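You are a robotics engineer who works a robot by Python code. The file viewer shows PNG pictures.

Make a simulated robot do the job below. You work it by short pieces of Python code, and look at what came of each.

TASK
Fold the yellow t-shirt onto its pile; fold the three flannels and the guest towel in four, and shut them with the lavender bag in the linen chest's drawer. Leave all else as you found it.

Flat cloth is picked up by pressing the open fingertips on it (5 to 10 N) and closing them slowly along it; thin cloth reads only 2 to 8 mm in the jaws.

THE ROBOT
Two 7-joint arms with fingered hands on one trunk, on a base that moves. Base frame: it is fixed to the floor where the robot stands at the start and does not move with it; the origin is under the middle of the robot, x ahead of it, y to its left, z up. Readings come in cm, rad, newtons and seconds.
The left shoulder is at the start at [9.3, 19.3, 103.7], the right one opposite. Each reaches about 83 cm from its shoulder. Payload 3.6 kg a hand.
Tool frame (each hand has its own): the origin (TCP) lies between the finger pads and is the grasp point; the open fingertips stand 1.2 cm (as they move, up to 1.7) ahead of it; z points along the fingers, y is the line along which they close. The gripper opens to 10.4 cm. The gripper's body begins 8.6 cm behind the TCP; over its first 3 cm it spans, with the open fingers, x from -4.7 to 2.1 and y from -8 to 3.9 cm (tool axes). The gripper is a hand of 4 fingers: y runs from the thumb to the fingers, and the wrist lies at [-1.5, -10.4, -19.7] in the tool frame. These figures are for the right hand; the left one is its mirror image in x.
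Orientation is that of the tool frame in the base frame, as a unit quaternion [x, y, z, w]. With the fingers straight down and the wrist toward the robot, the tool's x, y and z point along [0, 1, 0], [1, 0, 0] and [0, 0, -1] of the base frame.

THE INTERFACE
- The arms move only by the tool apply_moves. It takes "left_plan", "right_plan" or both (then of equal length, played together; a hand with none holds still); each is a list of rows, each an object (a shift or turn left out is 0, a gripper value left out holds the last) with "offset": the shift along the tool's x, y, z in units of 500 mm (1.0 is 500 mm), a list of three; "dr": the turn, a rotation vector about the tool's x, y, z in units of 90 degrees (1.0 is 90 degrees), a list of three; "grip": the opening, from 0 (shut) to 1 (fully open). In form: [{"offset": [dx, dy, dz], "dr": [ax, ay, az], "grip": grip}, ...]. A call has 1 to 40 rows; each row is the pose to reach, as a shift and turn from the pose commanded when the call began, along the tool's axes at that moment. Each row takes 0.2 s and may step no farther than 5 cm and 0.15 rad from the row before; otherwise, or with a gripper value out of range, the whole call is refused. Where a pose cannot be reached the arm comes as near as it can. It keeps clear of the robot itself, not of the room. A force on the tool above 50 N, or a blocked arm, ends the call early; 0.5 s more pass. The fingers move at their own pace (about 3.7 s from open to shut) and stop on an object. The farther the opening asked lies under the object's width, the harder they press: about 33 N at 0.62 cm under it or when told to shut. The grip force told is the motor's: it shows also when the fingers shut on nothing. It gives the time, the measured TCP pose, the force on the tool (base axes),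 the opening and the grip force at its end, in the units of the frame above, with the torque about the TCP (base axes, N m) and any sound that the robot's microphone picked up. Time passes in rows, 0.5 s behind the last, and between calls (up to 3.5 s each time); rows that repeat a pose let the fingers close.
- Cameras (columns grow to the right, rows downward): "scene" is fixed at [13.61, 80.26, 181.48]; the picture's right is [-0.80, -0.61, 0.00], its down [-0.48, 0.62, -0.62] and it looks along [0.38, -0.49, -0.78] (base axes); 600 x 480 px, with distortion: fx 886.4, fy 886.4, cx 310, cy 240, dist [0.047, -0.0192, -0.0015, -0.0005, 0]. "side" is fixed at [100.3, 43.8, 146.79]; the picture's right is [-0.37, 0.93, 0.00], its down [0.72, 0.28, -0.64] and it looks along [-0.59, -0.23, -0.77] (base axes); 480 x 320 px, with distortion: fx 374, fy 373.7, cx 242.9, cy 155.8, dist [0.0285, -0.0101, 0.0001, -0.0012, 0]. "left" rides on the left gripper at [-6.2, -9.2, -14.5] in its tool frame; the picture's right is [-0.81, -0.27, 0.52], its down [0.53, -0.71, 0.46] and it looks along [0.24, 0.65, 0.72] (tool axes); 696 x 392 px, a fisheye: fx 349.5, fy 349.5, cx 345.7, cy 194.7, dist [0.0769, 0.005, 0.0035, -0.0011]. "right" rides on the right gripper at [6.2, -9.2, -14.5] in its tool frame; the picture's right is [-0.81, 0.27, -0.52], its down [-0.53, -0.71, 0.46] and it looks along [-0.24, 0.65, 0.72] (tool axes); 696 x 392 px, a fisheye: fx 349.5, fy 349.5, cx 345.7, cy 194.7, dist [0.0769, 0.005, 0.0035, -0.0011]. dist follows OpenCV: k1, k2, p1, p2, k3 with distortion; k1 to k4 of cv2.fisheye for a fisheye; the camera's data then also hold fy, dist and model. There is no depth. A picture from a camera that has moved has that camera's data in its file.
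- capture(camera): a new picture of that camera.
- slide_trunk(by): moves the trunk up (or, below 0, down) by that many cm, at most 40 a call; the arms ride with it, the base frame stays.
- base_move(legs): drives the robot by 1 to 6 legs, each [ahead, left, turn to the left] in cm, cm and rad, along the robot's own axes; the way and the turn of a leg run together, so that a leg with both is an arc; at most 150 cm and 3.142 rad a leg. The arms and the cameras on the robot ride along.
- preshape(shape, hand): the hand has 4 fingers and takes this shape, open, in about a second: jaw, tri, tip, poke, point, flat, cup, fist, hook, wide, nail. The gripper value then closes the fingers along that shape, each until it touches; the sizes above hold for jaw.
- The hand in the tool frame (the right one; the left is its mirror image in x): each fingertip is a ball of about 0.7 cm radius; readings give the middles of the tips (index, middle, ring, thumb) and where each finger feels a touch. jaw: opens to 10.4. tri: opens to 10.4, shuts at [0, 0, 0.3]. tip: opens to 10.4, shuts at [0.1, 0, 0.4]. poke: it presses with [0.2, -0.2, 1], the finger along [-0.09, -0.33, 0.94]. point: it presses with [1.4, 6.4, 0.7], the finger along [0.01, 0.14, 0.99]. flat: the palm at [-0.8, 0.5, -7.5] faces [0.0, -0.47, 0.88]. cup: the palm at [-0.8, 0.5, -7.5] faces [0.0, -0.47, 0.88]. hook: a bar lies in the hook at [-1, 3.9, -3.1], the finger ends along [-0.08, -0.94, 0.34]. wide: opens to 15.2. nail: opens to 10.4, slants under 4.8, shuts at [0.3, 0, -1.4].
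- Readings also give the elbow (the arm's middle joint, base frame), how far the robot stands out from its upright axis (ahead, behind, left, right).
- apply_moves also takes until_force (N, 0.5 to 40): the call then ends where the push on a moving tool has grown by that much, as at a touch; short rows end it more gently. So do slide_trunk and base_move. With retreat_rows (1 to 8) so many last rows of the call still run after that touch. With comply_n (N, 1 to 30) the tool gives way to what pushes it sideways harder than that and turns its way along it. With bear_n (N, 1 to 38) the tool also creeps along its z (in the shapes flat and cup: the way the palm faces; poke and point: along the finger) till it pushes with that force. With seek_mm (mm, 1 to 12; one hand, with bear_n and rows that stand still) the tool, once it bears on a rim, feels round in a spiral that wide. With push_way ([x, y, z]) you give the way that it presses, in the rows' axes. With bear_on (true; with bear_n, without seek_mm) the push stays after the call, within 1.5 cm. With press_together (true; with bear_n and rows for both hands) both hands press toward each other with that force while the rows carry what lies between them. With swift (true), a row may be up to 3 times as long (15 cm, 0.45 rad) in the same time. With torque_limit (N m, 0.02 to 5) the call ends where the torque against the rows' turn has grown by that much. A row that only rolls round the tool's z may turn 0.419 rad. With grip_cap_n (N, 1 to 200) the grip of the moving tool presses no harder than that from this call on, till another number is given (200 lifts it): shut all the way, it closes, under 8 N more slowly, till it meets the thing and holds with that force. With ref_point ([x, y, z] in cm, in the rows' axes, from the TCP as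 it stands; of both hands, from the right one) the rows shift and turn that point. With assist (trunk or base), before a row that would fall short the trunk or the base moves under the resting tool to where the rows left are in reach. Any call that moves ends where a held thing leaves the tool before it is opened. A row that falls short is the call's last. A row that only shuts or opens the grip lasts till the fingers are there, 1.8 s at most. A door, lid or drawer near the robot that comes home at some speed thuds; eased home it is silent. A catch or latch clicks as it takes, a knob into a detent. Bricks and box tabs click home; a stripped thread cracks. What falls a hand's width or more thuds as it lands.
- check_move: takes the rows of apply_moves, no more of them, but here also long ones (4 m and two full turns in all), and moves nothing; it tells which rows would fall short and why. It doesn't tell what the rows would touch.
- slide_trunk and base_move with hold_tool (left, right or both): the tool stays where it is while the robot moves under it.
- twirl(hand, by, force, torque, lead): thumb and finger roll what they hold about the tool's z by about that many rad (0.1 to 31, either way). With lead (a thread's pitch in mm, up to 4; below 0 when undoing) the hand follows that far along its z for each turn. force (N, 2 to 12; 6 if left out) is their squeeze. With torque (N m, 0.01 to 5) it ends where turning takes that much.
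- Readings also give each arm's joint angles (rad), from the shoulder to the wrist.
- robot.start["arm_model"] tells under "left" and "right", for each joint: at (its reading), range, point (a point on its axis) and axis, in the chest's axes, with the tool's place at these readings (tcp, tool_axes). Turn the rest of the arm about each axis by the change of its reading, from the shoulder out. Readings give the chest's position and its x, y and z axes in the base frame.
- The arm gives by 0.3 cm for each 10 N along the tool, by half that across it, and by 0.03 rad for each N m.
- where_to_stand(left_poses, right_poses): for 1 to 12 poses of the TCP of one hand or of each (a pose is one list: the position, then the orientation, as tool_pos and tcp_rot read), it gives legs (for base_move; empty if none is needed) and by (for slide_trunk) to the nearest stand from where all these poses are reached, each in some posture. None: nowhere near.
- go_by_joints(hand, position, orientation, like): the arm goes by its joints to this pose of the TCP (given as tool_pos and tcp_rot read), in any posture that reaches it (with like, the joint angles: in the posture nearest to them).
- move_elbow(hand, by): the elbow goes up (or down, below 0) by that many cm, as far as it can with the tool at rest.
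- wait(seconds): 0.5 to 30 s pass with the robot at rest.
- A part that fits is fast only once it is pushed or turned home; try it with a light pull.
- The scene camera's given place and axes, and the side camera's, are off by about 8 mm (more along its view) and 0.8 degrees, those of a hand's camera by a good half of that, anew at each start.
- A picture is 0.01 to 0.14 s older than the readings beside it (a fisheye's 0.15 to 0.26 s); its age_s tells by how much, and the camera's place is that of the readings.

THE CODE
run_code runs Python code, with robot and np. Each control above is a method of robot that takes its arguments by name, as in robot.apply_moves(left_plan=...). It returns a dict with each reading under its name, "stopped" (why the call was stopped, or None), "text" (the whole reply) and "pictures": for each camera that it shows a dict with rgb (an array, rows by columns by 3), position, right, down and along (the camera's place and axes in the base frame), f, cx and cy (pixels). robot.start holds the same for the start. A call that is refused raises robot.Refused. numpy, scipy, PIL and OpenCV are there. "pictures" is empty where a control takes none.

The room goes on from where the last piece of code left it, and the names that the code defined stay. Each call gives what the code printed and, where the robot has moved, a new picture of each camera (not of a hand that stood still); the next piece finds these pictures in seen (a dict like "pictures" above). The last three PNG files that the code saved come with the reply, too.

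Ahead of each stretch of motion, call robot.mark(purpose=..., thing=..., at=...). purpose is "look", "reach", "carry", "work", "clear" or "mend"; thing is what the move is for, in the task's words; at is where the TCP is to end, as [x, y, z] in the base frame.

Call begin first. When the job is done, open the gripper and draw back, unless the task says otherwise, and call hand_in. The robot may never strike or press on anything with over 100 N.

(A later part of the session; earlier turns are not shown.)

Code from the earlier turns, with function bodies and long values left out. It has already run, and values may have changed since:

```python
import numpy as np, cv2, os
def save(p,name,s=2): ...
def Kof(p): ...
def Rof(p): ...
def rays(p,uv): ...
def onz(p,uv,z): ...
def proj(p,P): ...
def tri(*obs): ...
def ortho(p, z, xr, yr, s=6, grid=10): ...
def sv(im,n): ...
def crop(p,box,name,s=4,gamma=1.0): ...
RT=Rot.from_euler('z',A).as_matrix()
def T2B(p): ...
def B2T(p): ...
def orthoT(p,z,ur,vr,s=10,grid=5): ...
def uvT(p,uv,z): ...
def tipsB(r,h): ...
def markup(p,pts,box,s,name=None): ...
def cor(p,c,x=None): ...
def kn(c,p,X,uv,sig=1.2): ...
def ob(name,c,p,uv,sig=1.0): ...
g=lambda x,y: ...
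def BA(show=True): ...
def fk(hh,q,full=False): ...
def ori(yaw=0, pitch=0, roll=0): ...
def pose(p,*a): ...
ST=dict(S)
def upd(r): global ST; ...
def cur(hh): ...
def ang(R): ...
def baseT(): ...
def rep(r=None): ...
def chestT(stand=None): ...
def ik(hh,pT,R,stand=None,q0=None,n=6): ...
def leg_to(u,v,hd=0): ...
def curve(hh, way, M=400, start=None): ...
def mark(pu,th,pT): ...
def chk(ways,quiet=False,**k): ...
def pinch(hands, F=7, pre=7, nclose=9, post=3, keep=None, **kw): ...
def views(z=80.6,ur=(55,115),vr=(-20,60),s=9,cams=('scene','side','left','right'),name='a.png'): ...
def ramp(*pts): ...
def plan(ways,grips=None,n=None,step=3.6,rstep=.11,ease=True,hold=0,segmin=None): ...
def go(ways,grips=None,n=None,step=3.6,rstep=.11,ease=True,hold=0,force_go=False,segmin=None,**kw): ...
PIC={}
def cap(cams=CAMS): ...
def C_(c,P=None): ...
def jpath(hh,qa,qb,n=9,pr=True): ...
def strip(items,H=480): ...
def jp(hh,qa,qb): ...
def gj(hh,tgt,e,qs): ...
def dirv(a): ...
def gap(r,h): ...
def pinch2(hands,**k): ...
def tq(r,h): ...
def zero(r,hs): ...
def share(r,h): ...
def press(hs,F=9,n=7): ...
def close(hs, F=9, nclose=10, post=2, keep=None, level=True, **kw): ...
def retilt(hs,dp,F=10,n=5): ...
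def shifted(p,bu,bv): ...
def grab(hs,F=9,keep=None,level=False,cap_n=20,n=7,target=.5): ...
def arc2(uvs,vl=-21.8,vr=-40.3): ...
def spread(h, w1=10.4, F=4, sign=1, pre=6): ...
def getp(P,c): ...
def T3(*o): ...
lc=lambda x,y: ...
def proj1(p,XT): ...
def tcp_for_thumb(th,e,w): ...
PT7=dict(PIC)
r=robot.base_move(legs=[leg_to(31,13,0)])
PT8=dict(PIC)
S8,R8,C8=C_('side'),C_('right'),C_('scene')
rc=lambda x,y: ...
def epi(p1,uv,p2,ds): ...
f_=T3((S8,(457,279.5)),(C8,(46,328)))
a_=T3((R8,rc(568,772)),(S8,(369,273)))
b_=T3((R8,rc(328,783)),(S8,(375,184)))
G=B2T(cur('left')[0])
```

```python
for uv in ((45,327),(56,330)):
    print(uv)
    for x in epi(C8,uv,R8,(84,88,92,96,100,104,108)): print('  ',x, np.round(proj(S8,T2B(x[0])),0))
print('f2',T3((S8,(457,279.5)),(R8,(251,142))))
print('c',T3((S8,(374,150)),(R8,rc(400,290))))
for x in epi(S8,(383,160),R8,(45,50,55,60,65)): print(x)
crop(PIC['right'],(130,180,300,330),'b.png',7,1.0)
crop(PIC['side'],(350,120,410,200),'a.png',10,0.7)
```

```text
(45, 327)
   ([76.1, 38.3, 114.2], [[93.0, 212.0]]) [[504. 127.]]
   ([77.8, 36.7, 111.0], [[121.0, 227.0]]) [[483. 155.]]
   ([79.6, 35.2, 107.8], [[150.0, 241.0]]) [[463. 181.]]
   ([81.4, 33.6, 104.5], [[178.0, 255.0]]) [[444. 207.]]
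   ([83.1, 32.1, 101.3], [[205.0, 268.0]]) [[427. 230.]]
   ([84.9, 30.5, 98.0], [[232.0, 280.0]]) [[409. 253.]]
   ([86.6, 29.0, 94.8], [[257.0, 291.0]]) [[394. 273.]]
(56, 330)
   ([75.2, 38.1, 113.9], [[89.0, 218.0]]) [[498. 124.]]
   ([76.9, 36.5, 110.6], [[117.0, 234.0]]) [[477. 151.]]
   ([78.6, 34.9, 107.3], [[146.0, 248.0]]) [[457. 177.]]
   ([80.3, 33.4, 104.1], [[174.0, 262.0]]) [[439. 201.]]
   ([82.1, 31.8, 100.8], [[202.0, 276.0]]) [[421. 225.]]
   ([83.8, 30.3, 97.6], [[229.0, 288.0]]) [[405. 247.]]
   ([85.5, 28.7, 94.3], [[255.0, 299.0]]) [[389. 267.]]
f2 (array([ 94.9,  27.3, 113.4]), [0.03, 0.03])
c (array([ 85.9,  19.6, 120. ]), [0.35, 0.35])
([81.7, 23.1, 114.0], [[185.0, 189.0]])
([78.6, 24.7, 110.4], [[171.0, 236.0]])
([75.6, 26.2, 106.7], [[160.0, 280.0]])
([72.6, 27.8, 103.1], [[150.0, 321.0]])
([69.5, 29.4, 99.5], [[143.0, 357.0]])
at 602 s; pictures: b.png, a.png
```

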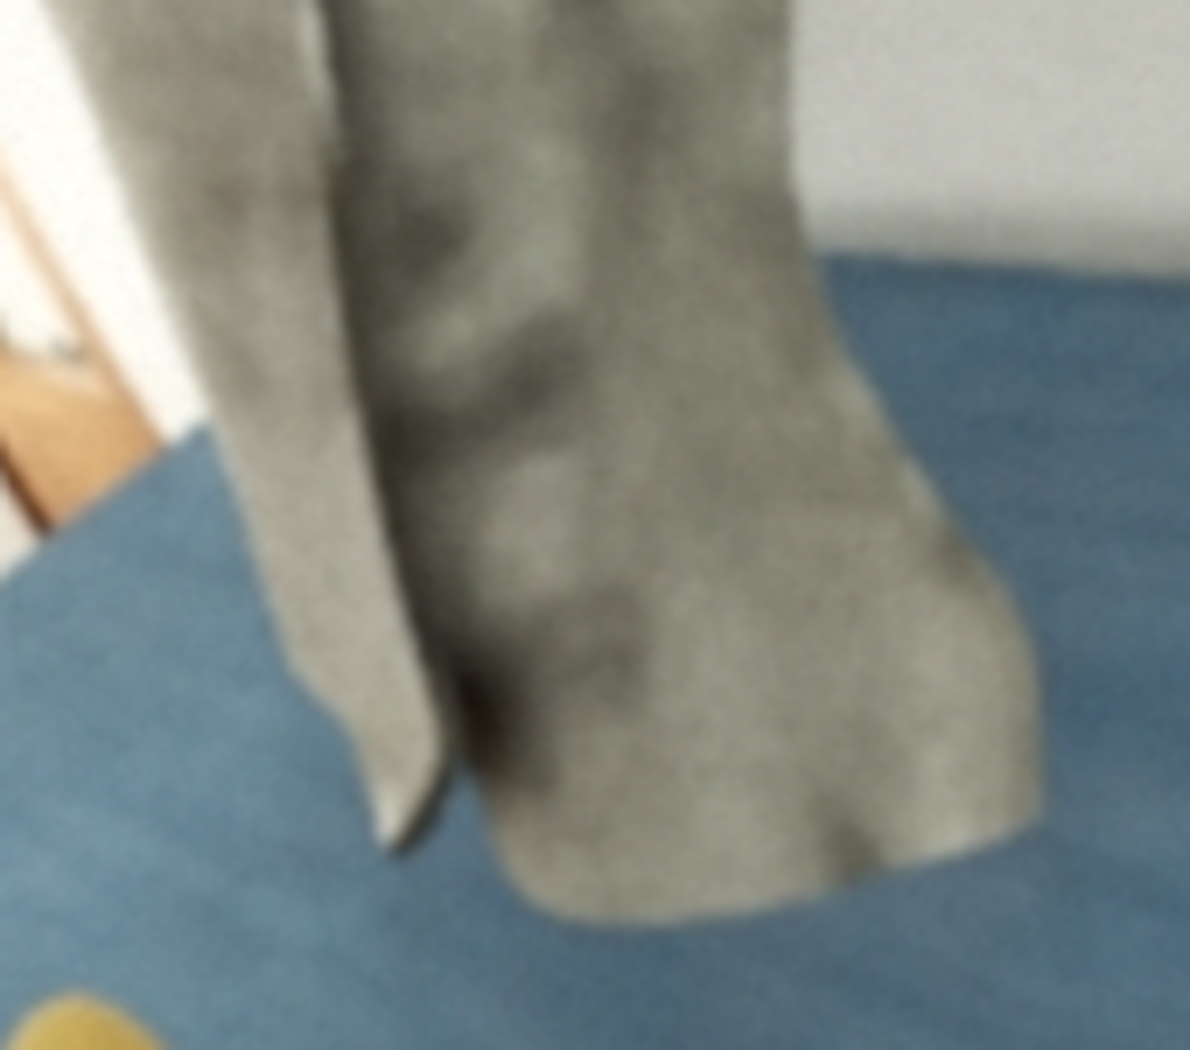

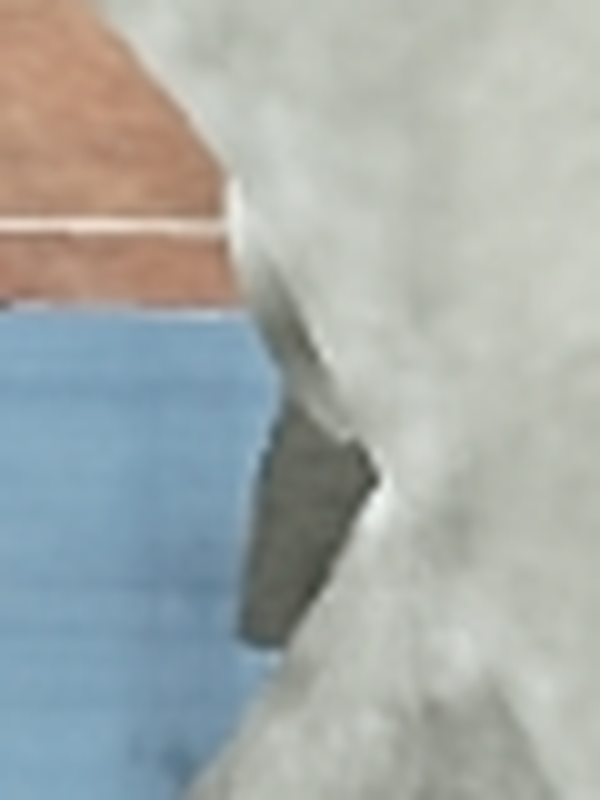

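```python
e=(-20,-12,72)
Rt=RT.T@ori(*e);print(Rt.round(2))
b0=np.array([86.3,25.8,102.8])
tg=b0+Rt[:,0]*1.8+Rt[:,2]*1.8
pre=tg-Rt[:,2]*7
print(tg,pre)
W={'left':[((94,24,134),(0,30,0))],'right':[(pre,e)]}
print(chk(W))
q=np.array(ST['right_joint angles'])
for p,ee in ((pre,e),(tg,e),((90,15,118),(-10,10,35)),((92,8,136),(0,30,0))):
    er,q,el=ik('right',p,ori(*ee),None,q,1);print(er,q,el)
```

```text
[[ 0.29  0.92  0.26]
 [ 0.22 -0.33  0.92]
 [ 0.93 -0.21 -0.3 ]]
[ 87.30153397  27.84916744 103.93041695] [ 85.44718579  21.43944255 106.04626657]
9 rows: ['every row is in reach']
True
0.0 [ 1.49  0.46 -0.91  2.13  0.46 -1.19  2.25] [ 63. -17.  98.]
0.0 [ 1.51  0.27 -1.01  1.94  0.33 -1.15  2.28] [ 64. -12.  98.]
0.0 [ 1.99  0.4  -0.83  1.78  0.86 -1.55  1.41] [ 68. -16. 112.]
0.0 [ 2.36  0.15 -0.65  1.35  0.5  -1.81  0.61] [ 68.  -9. 124.]
at 603 s; pictures: scene, side
```

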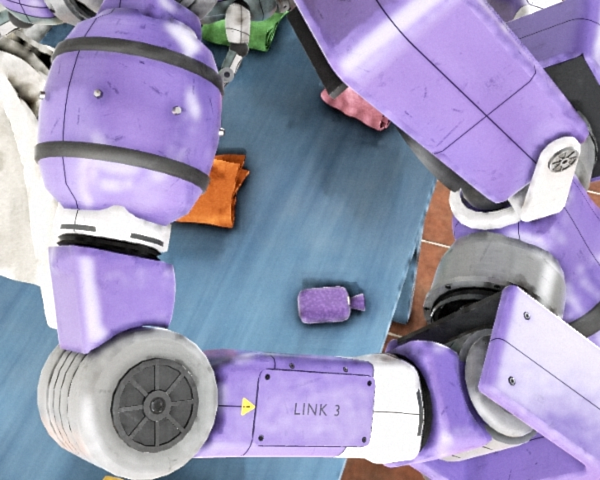

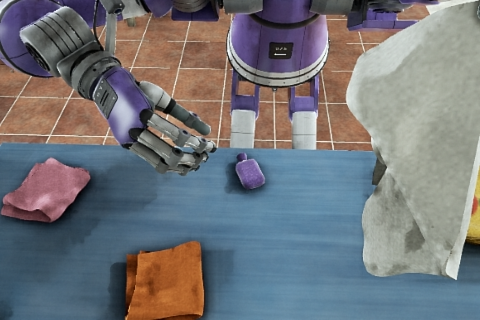

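```python
mark('reach','guest towel',pre)
r=go(W,grips={'right':4.5},n=12,hold=3)
cap(); PT9=dict(PIC)
crop(PIC['right'],(150,60,470,392),'a.png',3,1.0)
crop(PIC['side'],(280,100,480,320),'b.png',4,1.0)
```

```text
t 606.5 stopped: None []
  left [ 94.   23.9 134. ] ypr [-0. 30. -0.] F [ 0.4 -0.4 -0.8] w 0.05 gf 20.2 elb [ 62.  45. 129.] q [ 2.64  0.5  -1.28  1.41  1.03 -1.44  0.86]
  right [ 85.5  21.4 106. ] ypr [-20. -12.  72.] F [ 0.3 -0.4  0.1] w 4.5 gf 0.1 elb [ 63. -17.  98.] q [ 1.47  0.44 -0.88  2.13  0.46 -1.2   2.23]
  base [30.6 13.6 -0.3] chest [ 36.4  13.6 114.6] trunk [-37.0, 16.7] out [66.0, 27.0, 39.0, 38.0]
at 608 s; pictures: scene, right, left, side, a.png, b.png
```

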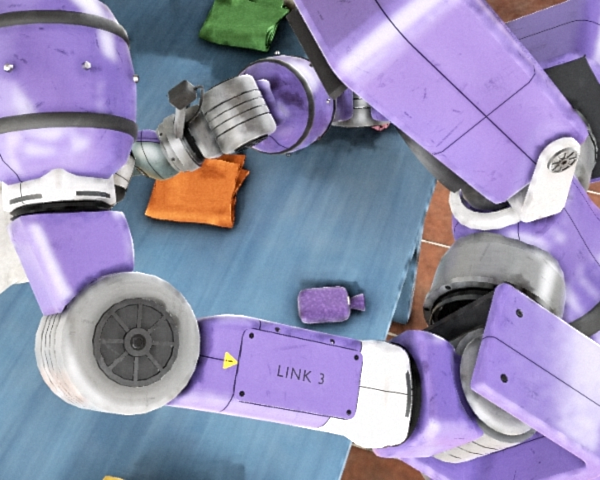

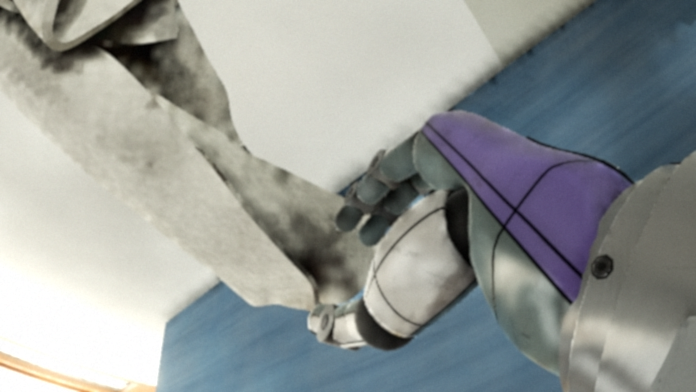

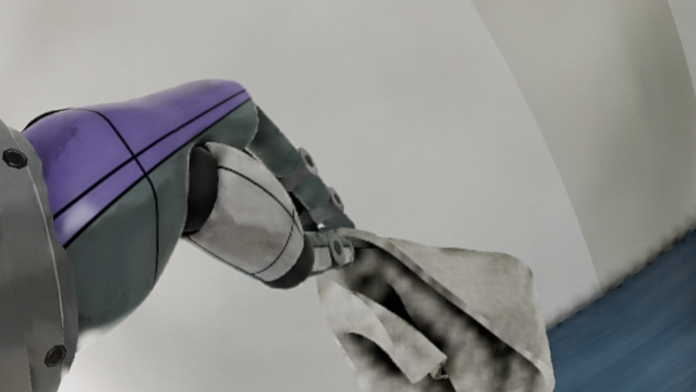

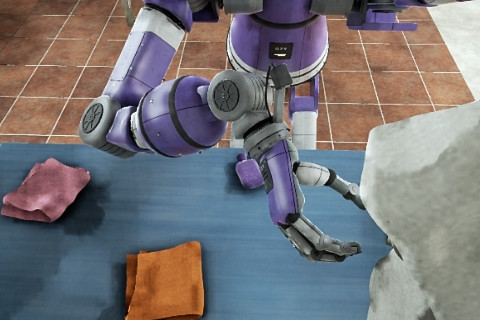

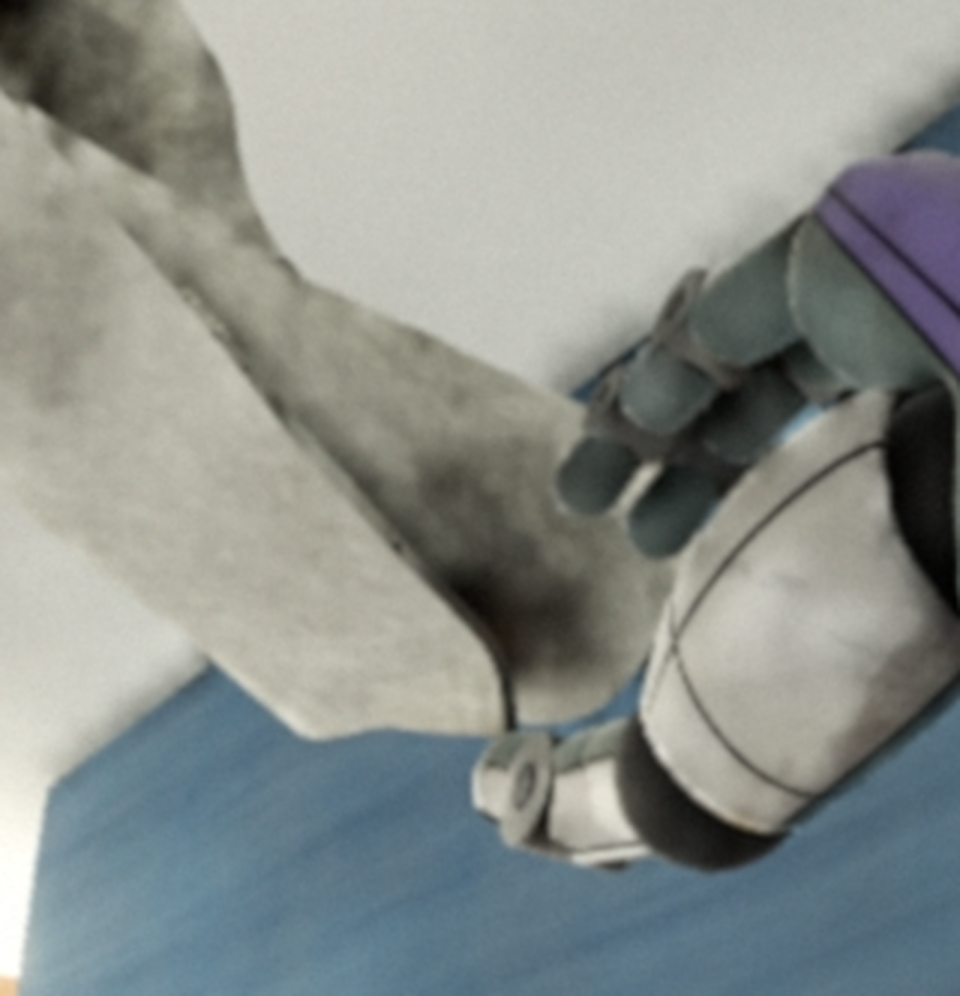

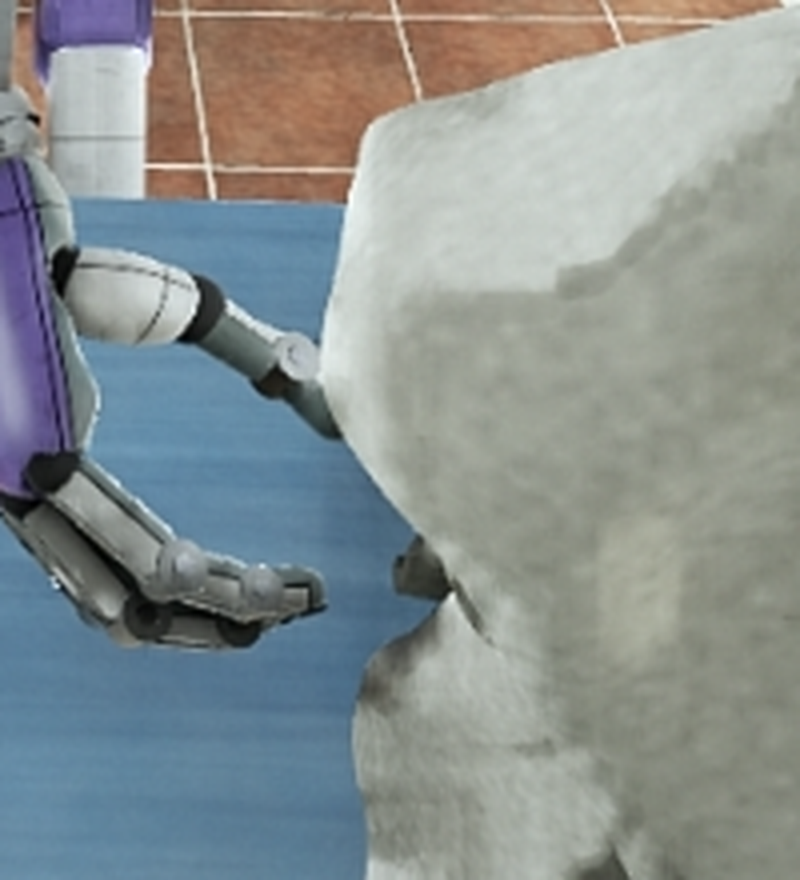

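```python
S9,R9=C_('side'),C_('right')
rc=lambda x,y:(150+x/3,60+y/3); sc=lambda x,y:(280+x/4,100+y/4)
b1=T3((R9,rc(510,738)),(S9,sc(400,592)));print('b',b1)
print('kink',T3((R9,rc(495,655)),(S9,sc(395,560))))
p,R=cur('right')
print('b in tool',(R.T@(T2B(b1[0])-p)).round(1))
print('thumb/idx in side',proj(S9,tipsB(r,'right')).round(0), [sc(335,425),sc(315,590)])
print('predicted',proj(R9,T2B(b0)),rc(510,738),proj(S9,T2B(b0)),sc(400,592))
```

```text
b (array([ 86.4,  25.5, 102.7]), [0.62, 0.62])
kink (array([ 86.7,  24.3, 104.9]), [0.14, 0.14])
b in tool [-1.9  0.2  5. ]
thumb/idx in side [[356. 247.]
 [349. 251.]
 [340. 250.]
 [364. 204.]] [(363.75, 206.25), (358.75, 247.5)]
predicted [[323.94226879 303.92838933]] (320.0, 306.0) [[386.94926313 244.61857364]] (380.0, 248.0)
at 608 s; pictures: none, as the robot has not moved
```

```python
pT=B2T(p)+Rt[:,2]*6.4+Rt[:,1]*.3-Rt[:,0]*.2
mark('reach','guest towel',pT)
r=go({'right':[(B2T(p)+(pT-B2T(p))*.97,e),(pT,e)]},grips={'right':ramp((0,4.5),(1,4.0),(2,0))},segmin=[5,8],ease=False,hold=3,grip_cap_n=22)
print(gap(r,'right'),r['right_touch'])
cap(('right','side'))
crop(PIC['right'],(200,100,470,350),'a.png',3.5,1.0)
```

```text
t 612.1 stopped: None []
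  left [ 94.   23.9 134. ] ypr [-0. 30. -0.] F [ 0.4 -0.  -0.6] w 0.05 gf 20.1 elb [ 62.  45. 129.] q [ 2.64  0.5  -1.28  1.41  1.03 -1.44  0.86]
  right [ 87.4  27.1 103.8] ypr [-20. -12.  72.] F [ 0.4 -0.4  0.2] w 0.47 gf 22.6 elb [ 64. -12.  97.] q [ 1.48  0.28 -0.97  1.95  0.33 -1.16  2.23]
  base [30.6 13.6 -0.3] chest [ 36.4  13.6 114.6] trunk [-37.0, 16.7] out [66.0, 27.0, 39.0, 32.0]
Traceback (most recent call last):
  File "code202", line 4, in <module>
    print(gap(r,'right'),r['right_touch'])
                         ~^^^^^^^^^^^^^^^
KeyError: 'right_touch'
at 612 s; pictures: scene, right, side
```

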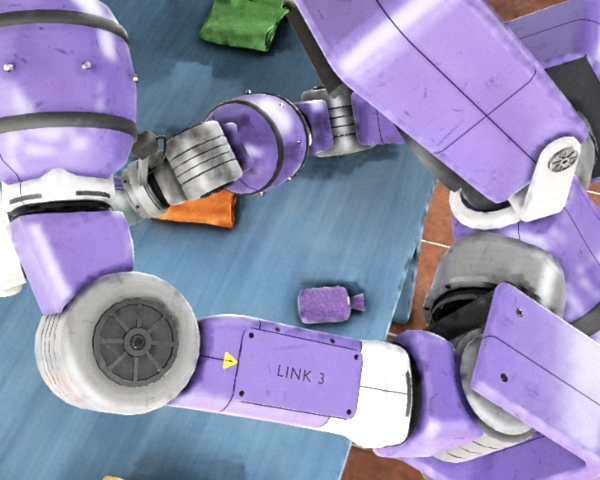

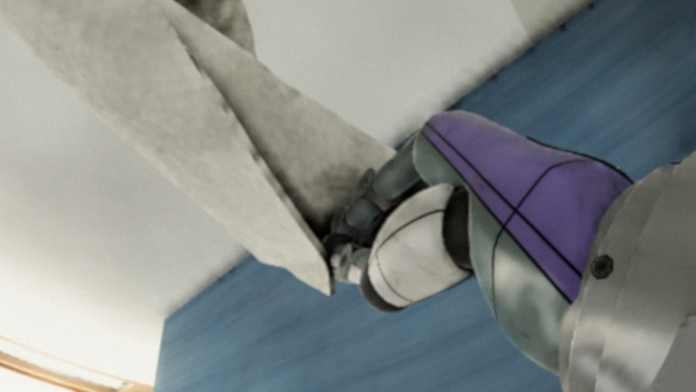

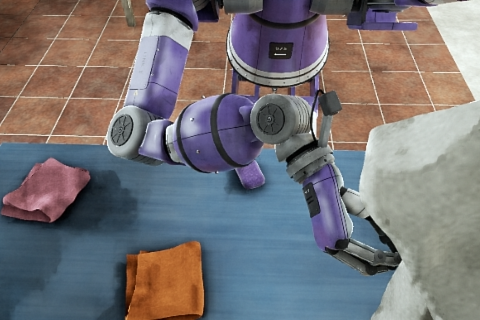

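```python
cap(('right','side')); PT10=dict(PIC)
R10=C_('right')
crop(PIC['right'],(200,150,420,330),'a.png',5,1.0)
def shiftp(p,dT):
    q=dict(p);q['position']=np.array(p['position'])+T2B(dT);return q
R8s=shiftp(R8,(9.5,-.35,0))
R7=C_('right',PT7)
print('b 9-10',T3((R9,(320,306)),(R10,(330.5,294))))
print('b 8-9',T3((R8s,(186.2,301.2)),(R9,(320,306))))
print('b 8-10',T3((R8s,(186.2,301.2)),(R10,(330.5,294))))
print('g 8-9',T3((R8s,(171.5,275)),(R9,(255,307))))
print('g 9-10',T3((R10,(259,261)),(R9,(255,307))))
print('g 8-10',T3((R10,(259,261)),(R8s,(171.5,275))))
print('kink 9-10',T3((R9,(315,278)),(R10,(322,250))))
```

```text
b 9-10 (array([104.8,  48.8,  78.6]), [0.56, 0.56])
b 8-9 (array([ 86.4,  26.3, 102.6]), [0.05, 0.05])
b 8-10 (array([ 87.9,  30.3, 100.7]), [0.56, 0.56])
g 8-9 (array([ 88.4,  32. , 103.6]), [0.15, 0.15])
g 9-10 (array([ 83.2,  24.6, 110.1]), [0.76, 0.76])
g 8-10 (array([ 88.2,  30.6, 105.3]), [1.13, 1.13])
kink 9-10 (array([93.7, 31.9, 98.2]), [1.04, 1.04])
at 613 s; pictures: a.png
```

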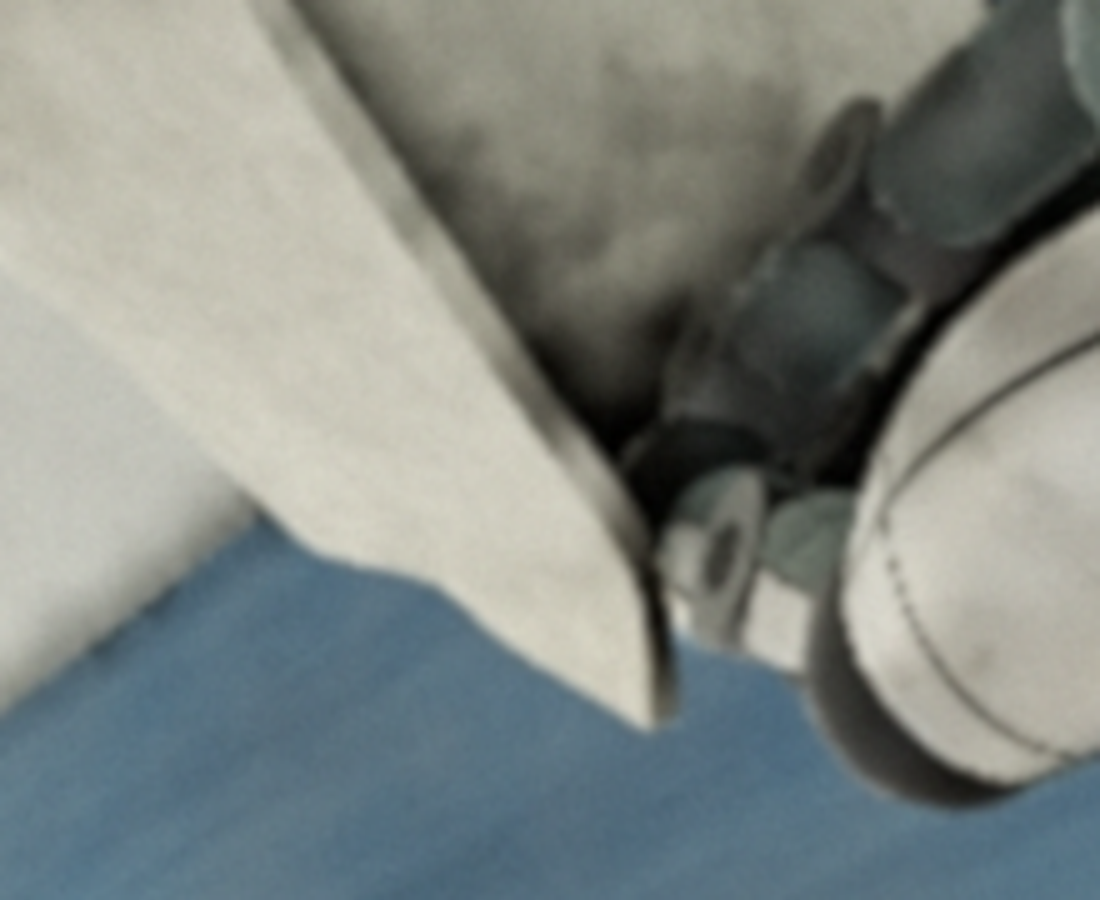

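```python
pb=B2T(cur('right')[0])-Rt[:,2]*5-Rt[:,1]*1.2
mark('mend','guest towel',pb)
r=go({'right':[(pb,e)]},grips={'right':ramp((0,.5),(1,4.2))},n=7,hold=4)
cap(('right','side')); PT11=dict(PIC)
crop(PIC['right'],(150,60,470,392),'a.png',3,1.0)
crop(PIC['side'],(280,100,480,320),'b.png',4,1.0)
```

```text
t 615.3 stopped: None []
  left [ 94.   23.9 134. ] ypr [-0. 30. -0.] F [ 0.5 -0.1 -0.7] w 0.05 gf 19.7 elb [ 62.  45. 129.] q [ 2.64  0.5  -1.28  1.41  1.03 -1.44  0.86]
  right [ 85.   22.9 105.6] ypr [-20. -12.  72.] F [ 0.2 -0.3  0.1] w 4.06 gf 0.1 elb [ 63. -16.  98.] q [ 1.46  0.4  -0.92  2.12  0.41 -1.22  2.25]
  base [30.6 13.6 -0.3] chest [ 36.4  13.6 114.7] trunk [-37.0, 16.7] out [66.0, 27.0, 39.0, 37.0]
at 616 s; pictures: scene, right, side, a.png, b.png
```

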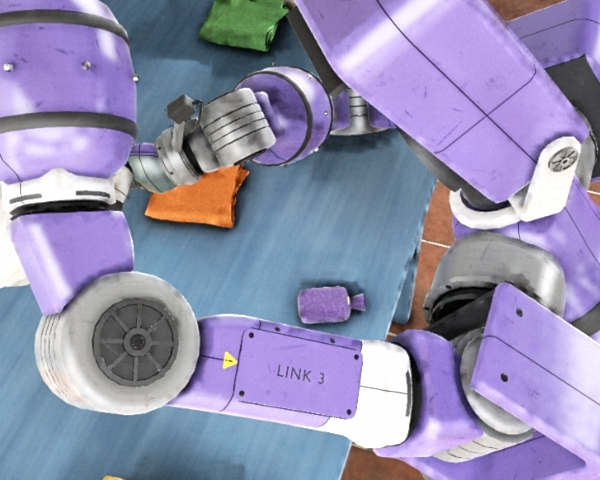

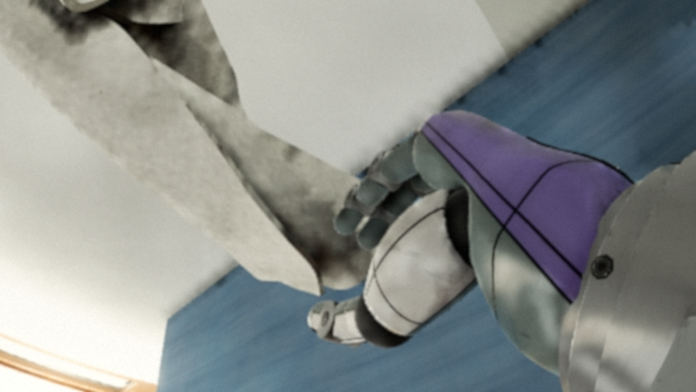

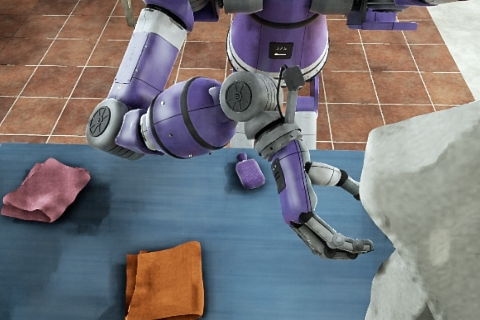

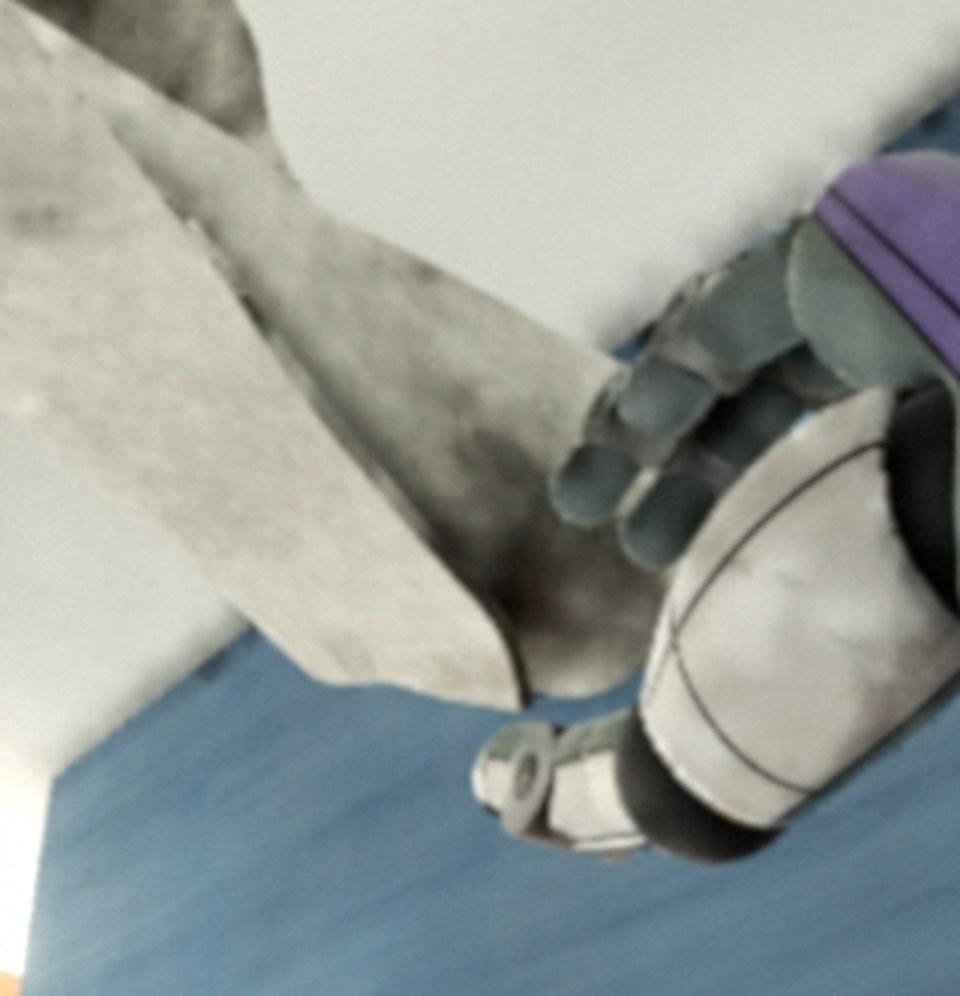

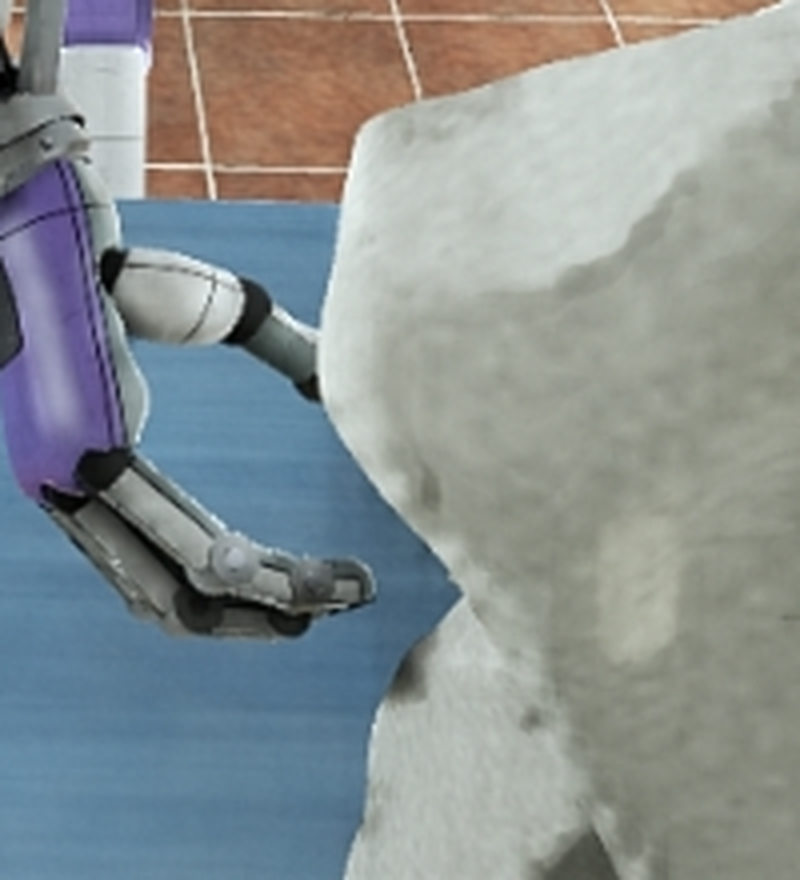

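```python
items=[];it2=[]
for i in range(6):
    cap(('right','side')); items.append((PIC['right'],(240,230,360,330))); it2.append((PIC['side'],(340,190,420,300)))
a=strip(items,200);b=strip(it2,330)
Wd=max(a.shape[1],b.shape[1])
sv(np.vstack([np.pad(a,((0,0),(0,Wd-a.shape[1]),(0,0))),np.pad(b,((0,0),(0,Wd-b.shape[1]),(0,0)))]),'a.png')
R11=C_('right',PT11)
print('b 8-11',T3((R8s,(186.2,301.2)),(R11,(324,296.5))), 'static b would be at',proj(R11,T2B((86.4,26.3,102.6))),'g',proj(R11,T2B((88.4,32,103.6))),(259,287))
print('in 10',proj(R10,T2B((86.4,26.3,102.6))),proj(R10,T2B((88.4,32,103.6))))
```

```text
b 8-11 (array([ 86.8,  27.8, 101.8]), [0.04, 0.04]) static b would be at [[331.9927122  288.87955873]] g [[264.52274968 293.27211735]] (259, 287)
in 10 [[372.7091219  282.36532947]] [[283.23177201 289.30574838]]
at 616 s; pictures: a.png
```

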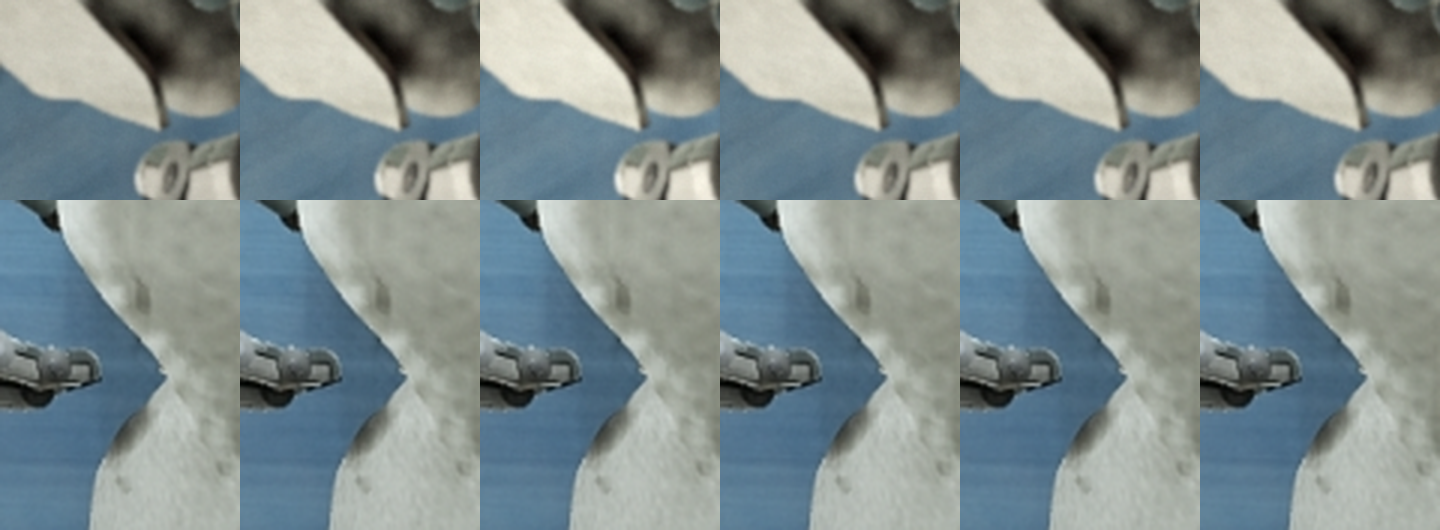

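```python
S11=C_('side',PT11)
p,R=cur('right')
for uv in ((396,250),(385,260),(376,273),(372,290),(367,315)):
    o=np.array(S11['position']);d=rays(S11,uv)[0]
    print(uv)
    for s in (40,44,48,52,56,60):
        X=o+d*s;print('   ',B2T(X).round(1),proj(R11,X).round(0),proj(R8s,X).round(0),(R.T@(X-p)).round(1))
crop(PT8['right'],(100,80,320,330),'a.png',4,1.3)
```

```text
(396, 250)
    [ 92.2  22.5 113.2] [[239. 102.]] [[197. 191.]] [ 9.1  5.1 -0.7]
    [ 90.5  23.9 109.9] [[268. 167.]] [[193. 228.]] [5.8 3.8 1.1]
    [ 88.8  25.3 106.5] [[296. 226.]] [[190. 261.]] [2.5 2.5 2.9]
    [ 87.2  26.6 103.1] [[321. 278.]] [[187. 292.]] [-0.8  1.2  4.7]
    [85.5 28.  99.8] [[343. 323.]] [[186. 320.]] [-4.1 -0.1  6.6]
    [83.8 29.4 96.4] [[363. 360.]] [[185. 345.]] [-7.4 -1.4  8.4]
(385, 260)
    [ 92.9  21.5 112.5] [[262.  92.]] [[211. 194.]] [ 8.5  6.3 -1.2]
    [ 91.3  22.8 109.1] [[291. 154.]] [[207. 231.]] [5.1 5.1 0.6]
    [ 89.7  24.1 105.6] [[319. 212.]] [[205. 264.]] [1.7 3.9 2.3]
    [ 88.1  25.4 102.2] [[344. 263.]] [[203. 295.]] [-1.7  2.7  4.1]
    [86.5 26.6 98.8] [[365. 306.]] [[202. 323.]] [-5.1  1.5  5.9]
    [84.9 27.9 95.3] [[384. 343.]] [[202. 348.]] [-8.5  0.3  7.7]
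(376, 273)
    [ 93.9  20.7 111.7] [[282.  82.]] [[226. 195.]] [ 7.9  7.6 -1.5]
    [ 92.4  21.9 108.2] [[311. 142.]] [[223. 232.]] [4.4 6.6 0.3]
    [ 90.9  23.1 104.7] [[338. 197.]] [[222. 265.]] [1.  5.5 2. ]
    [ 89.4  24.3 101.2] [[362. 245.]] [[221. 296.]] [-2.5  4.5  3.8]
    [87.9 25.5 97.7] [[383. 287.]] [[220. 323.]] [-5.9  3.5  5.5]
    [86.4 26.7 94.2] [[401. 322.]] [[220. 348.]] [-9.3  2.4  7.3]
(372, 290)
    [ 95.3  20.3 111. ] [[295.  75.]] [[241. 194.]] [ 7.5  9.2 -1.3]
    [ 94.   21.4 107.4] [[324. 131.]] [[239. 230.]] [4.  8.3 0.5]
    [ 92.6  22.6 103.9] [[349. 182.]] [[239. 262.]] [0.6 7.4 2.2]
    [ 91.2  23.7 100.3] [[372. 227.]] [[238. 292.]] [-2.9  6.6  4. ]
    [89.9 24.8 96.7] [[392. 266.]] [[238. 319.]] [-6.4  5.7  5.8]
    [88.5 26.  93.1] [[409. 300.]] [[238. 343.]] [-9.9  4.8  7.5]
(367, 315)
    [ 97.4  19.7 110.1] [[311.  66.]] [[261. 192.]] [ 7.2 11.5 -1. ]
    [ 96.2  20.8 106.5] [[337. 116.]] [[261. 226.]] [ 3.6 10.8  0.8]
    [ 95.1  21.8 102.8] [[361. 162.]] [[261. 257.]] [ 0.1 10.1  2.6]
    [93.9 22.9 99.1] [[382. 203.]] [[261. 286.]] [-3.4  9.5  4.3]
    [92.7 24.  95.5] [[401. 240.]] [[262. 312.]] [-6.9  8.8  6.1]
    [91.6 25.1 91.8] [[416. 271.]] [[262. 335.]] [-10.4   8.2   7.9]
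at 616 s; pictures: a.png
```

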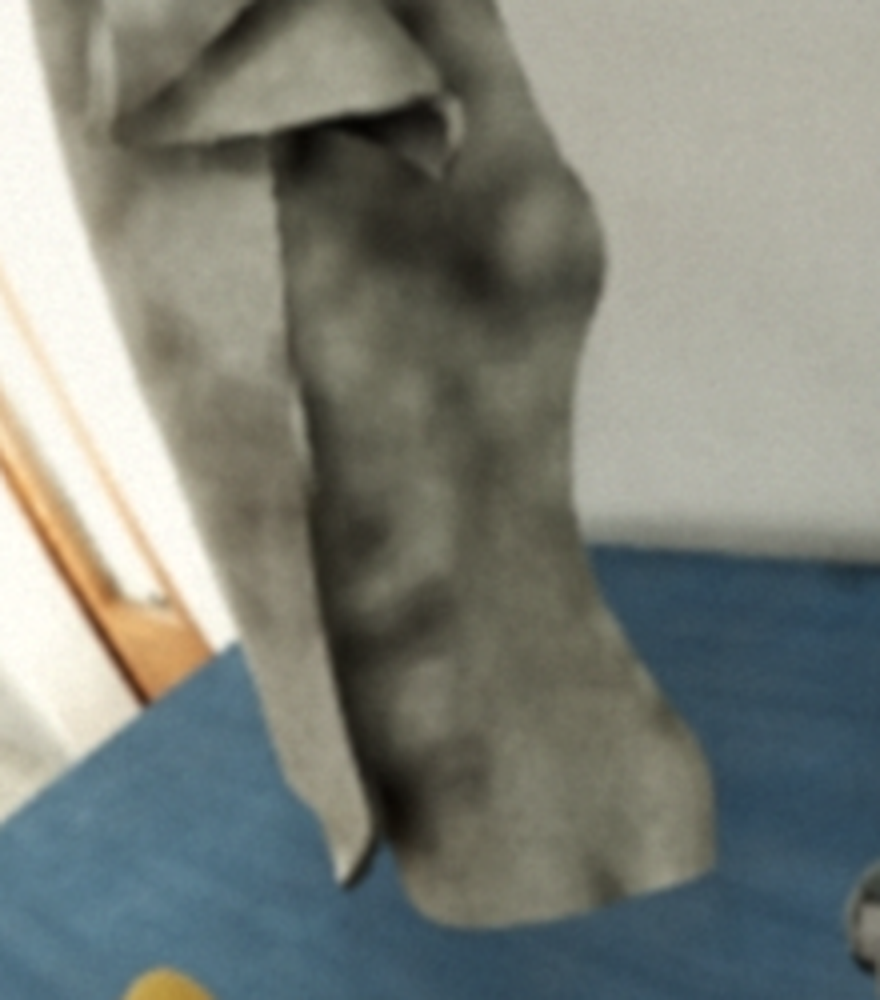

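```python
e2=(0,0,62)
W={'left':[((94,24,135),(-8,30,0)),((90,24,137),(-65,30,0))],'right':[((85,15,106),(-14,-8,68)),((90,13,104),e2)]}
print(chk(W))
for h in W:
    q=np.array(ST[h+'_joint angles'])
    for p,ee in W[h]+([((92,24,99),e2)] if h=='right' else []):
        er,q,el=ik(h,p,ori(*ee),None,q,1);print(h,p,er,q,el)
```

```text
14 rows: ['every row is in reach']
True
left (94, 24, 135) 0.0 [ 2.62  0.53 -1.23  1.37  1.13 -1.36  0.71] [ 62.  46. 129.]
left (90, 24, 137) 0.0 [ 2.51  0.43 -0.81  0.75  1.87 -1.52 -0.51] [ 64.  44. 127.]
right (85, 15, 106) 0.0 [ 1.38  0.62 -0.71  2.16  0.73 -1.1   1.9 ] [ 59. -22.  98.]
right (90, 13, 104) 0.0 [ 1.44  0.62 -0.69  1.82  1.14 -0.89  1.22] [ 60. -22.  99.]
right (92, 24, 99) 0.0 [ 1.45  0.34 -0.85  1.63  0.86 -0.8   1.32] [ 63. -14.  97.]
at 616 s; pictures: scene, side
```

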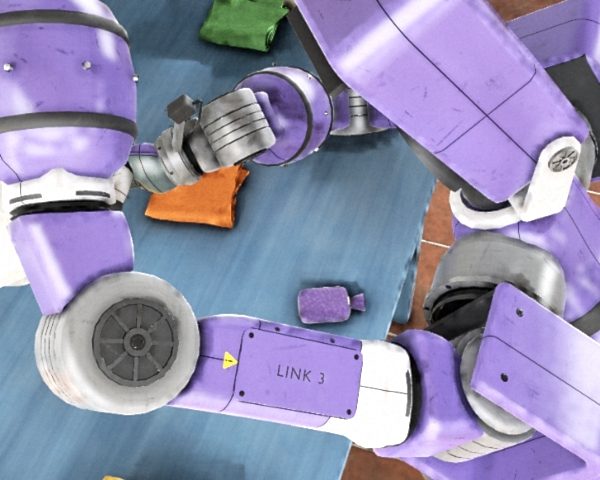

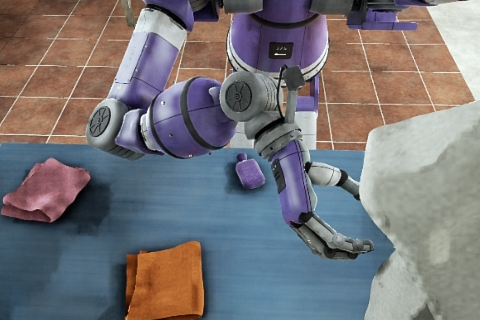

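```python
W={'left':[((93.5,24,135),(-8,30,0)),((87,24,137),(-65,30,0))],'right':[((85,15,106),(-14,-8,68)),((88,14,103),e2)]}
mark('mend','guest towel',(88,14,103))
r=go(W,grips={'right':4.5},n=17,hold=4)
cap(); PT12=dict(PIC)
crop(PIC['right'],(150,40,470,392),'a.png',3,1.0)
crop(PIC['side'],(280,100,480,320),'b.png',4,1.0)
```

```text
t 620.3 stopped: None []
  left [ 87.   23.9 137.1] ypr [-65.  30.  -0.] F [ 0.7  0.2 -0.7] w 0.0 gf 20.1 elb [ 64.  47. 126.] q [ 2.48  0.52 -0.82  0.97  1.92 -1.48 -0.38]
  right [ 88.  14. 103.] ypr [ 0.  0. 62.] F [ 0.3 -0.2  0.2] w 4.42 gf 0.0 elb [ 60. -25. 102.] q [ 1.55  0.75 -0.94  1.91  1.11 -0.72  1.41]
  base [30.6 13.6 -0.3] chest [ 36.4  13.6 114.6] trunk [-37.0, 16.7] out [64.0, 27.0, 41.0, 46.0]
at 621 s; pictures: scene, right, left, side, a.png, b.png
```

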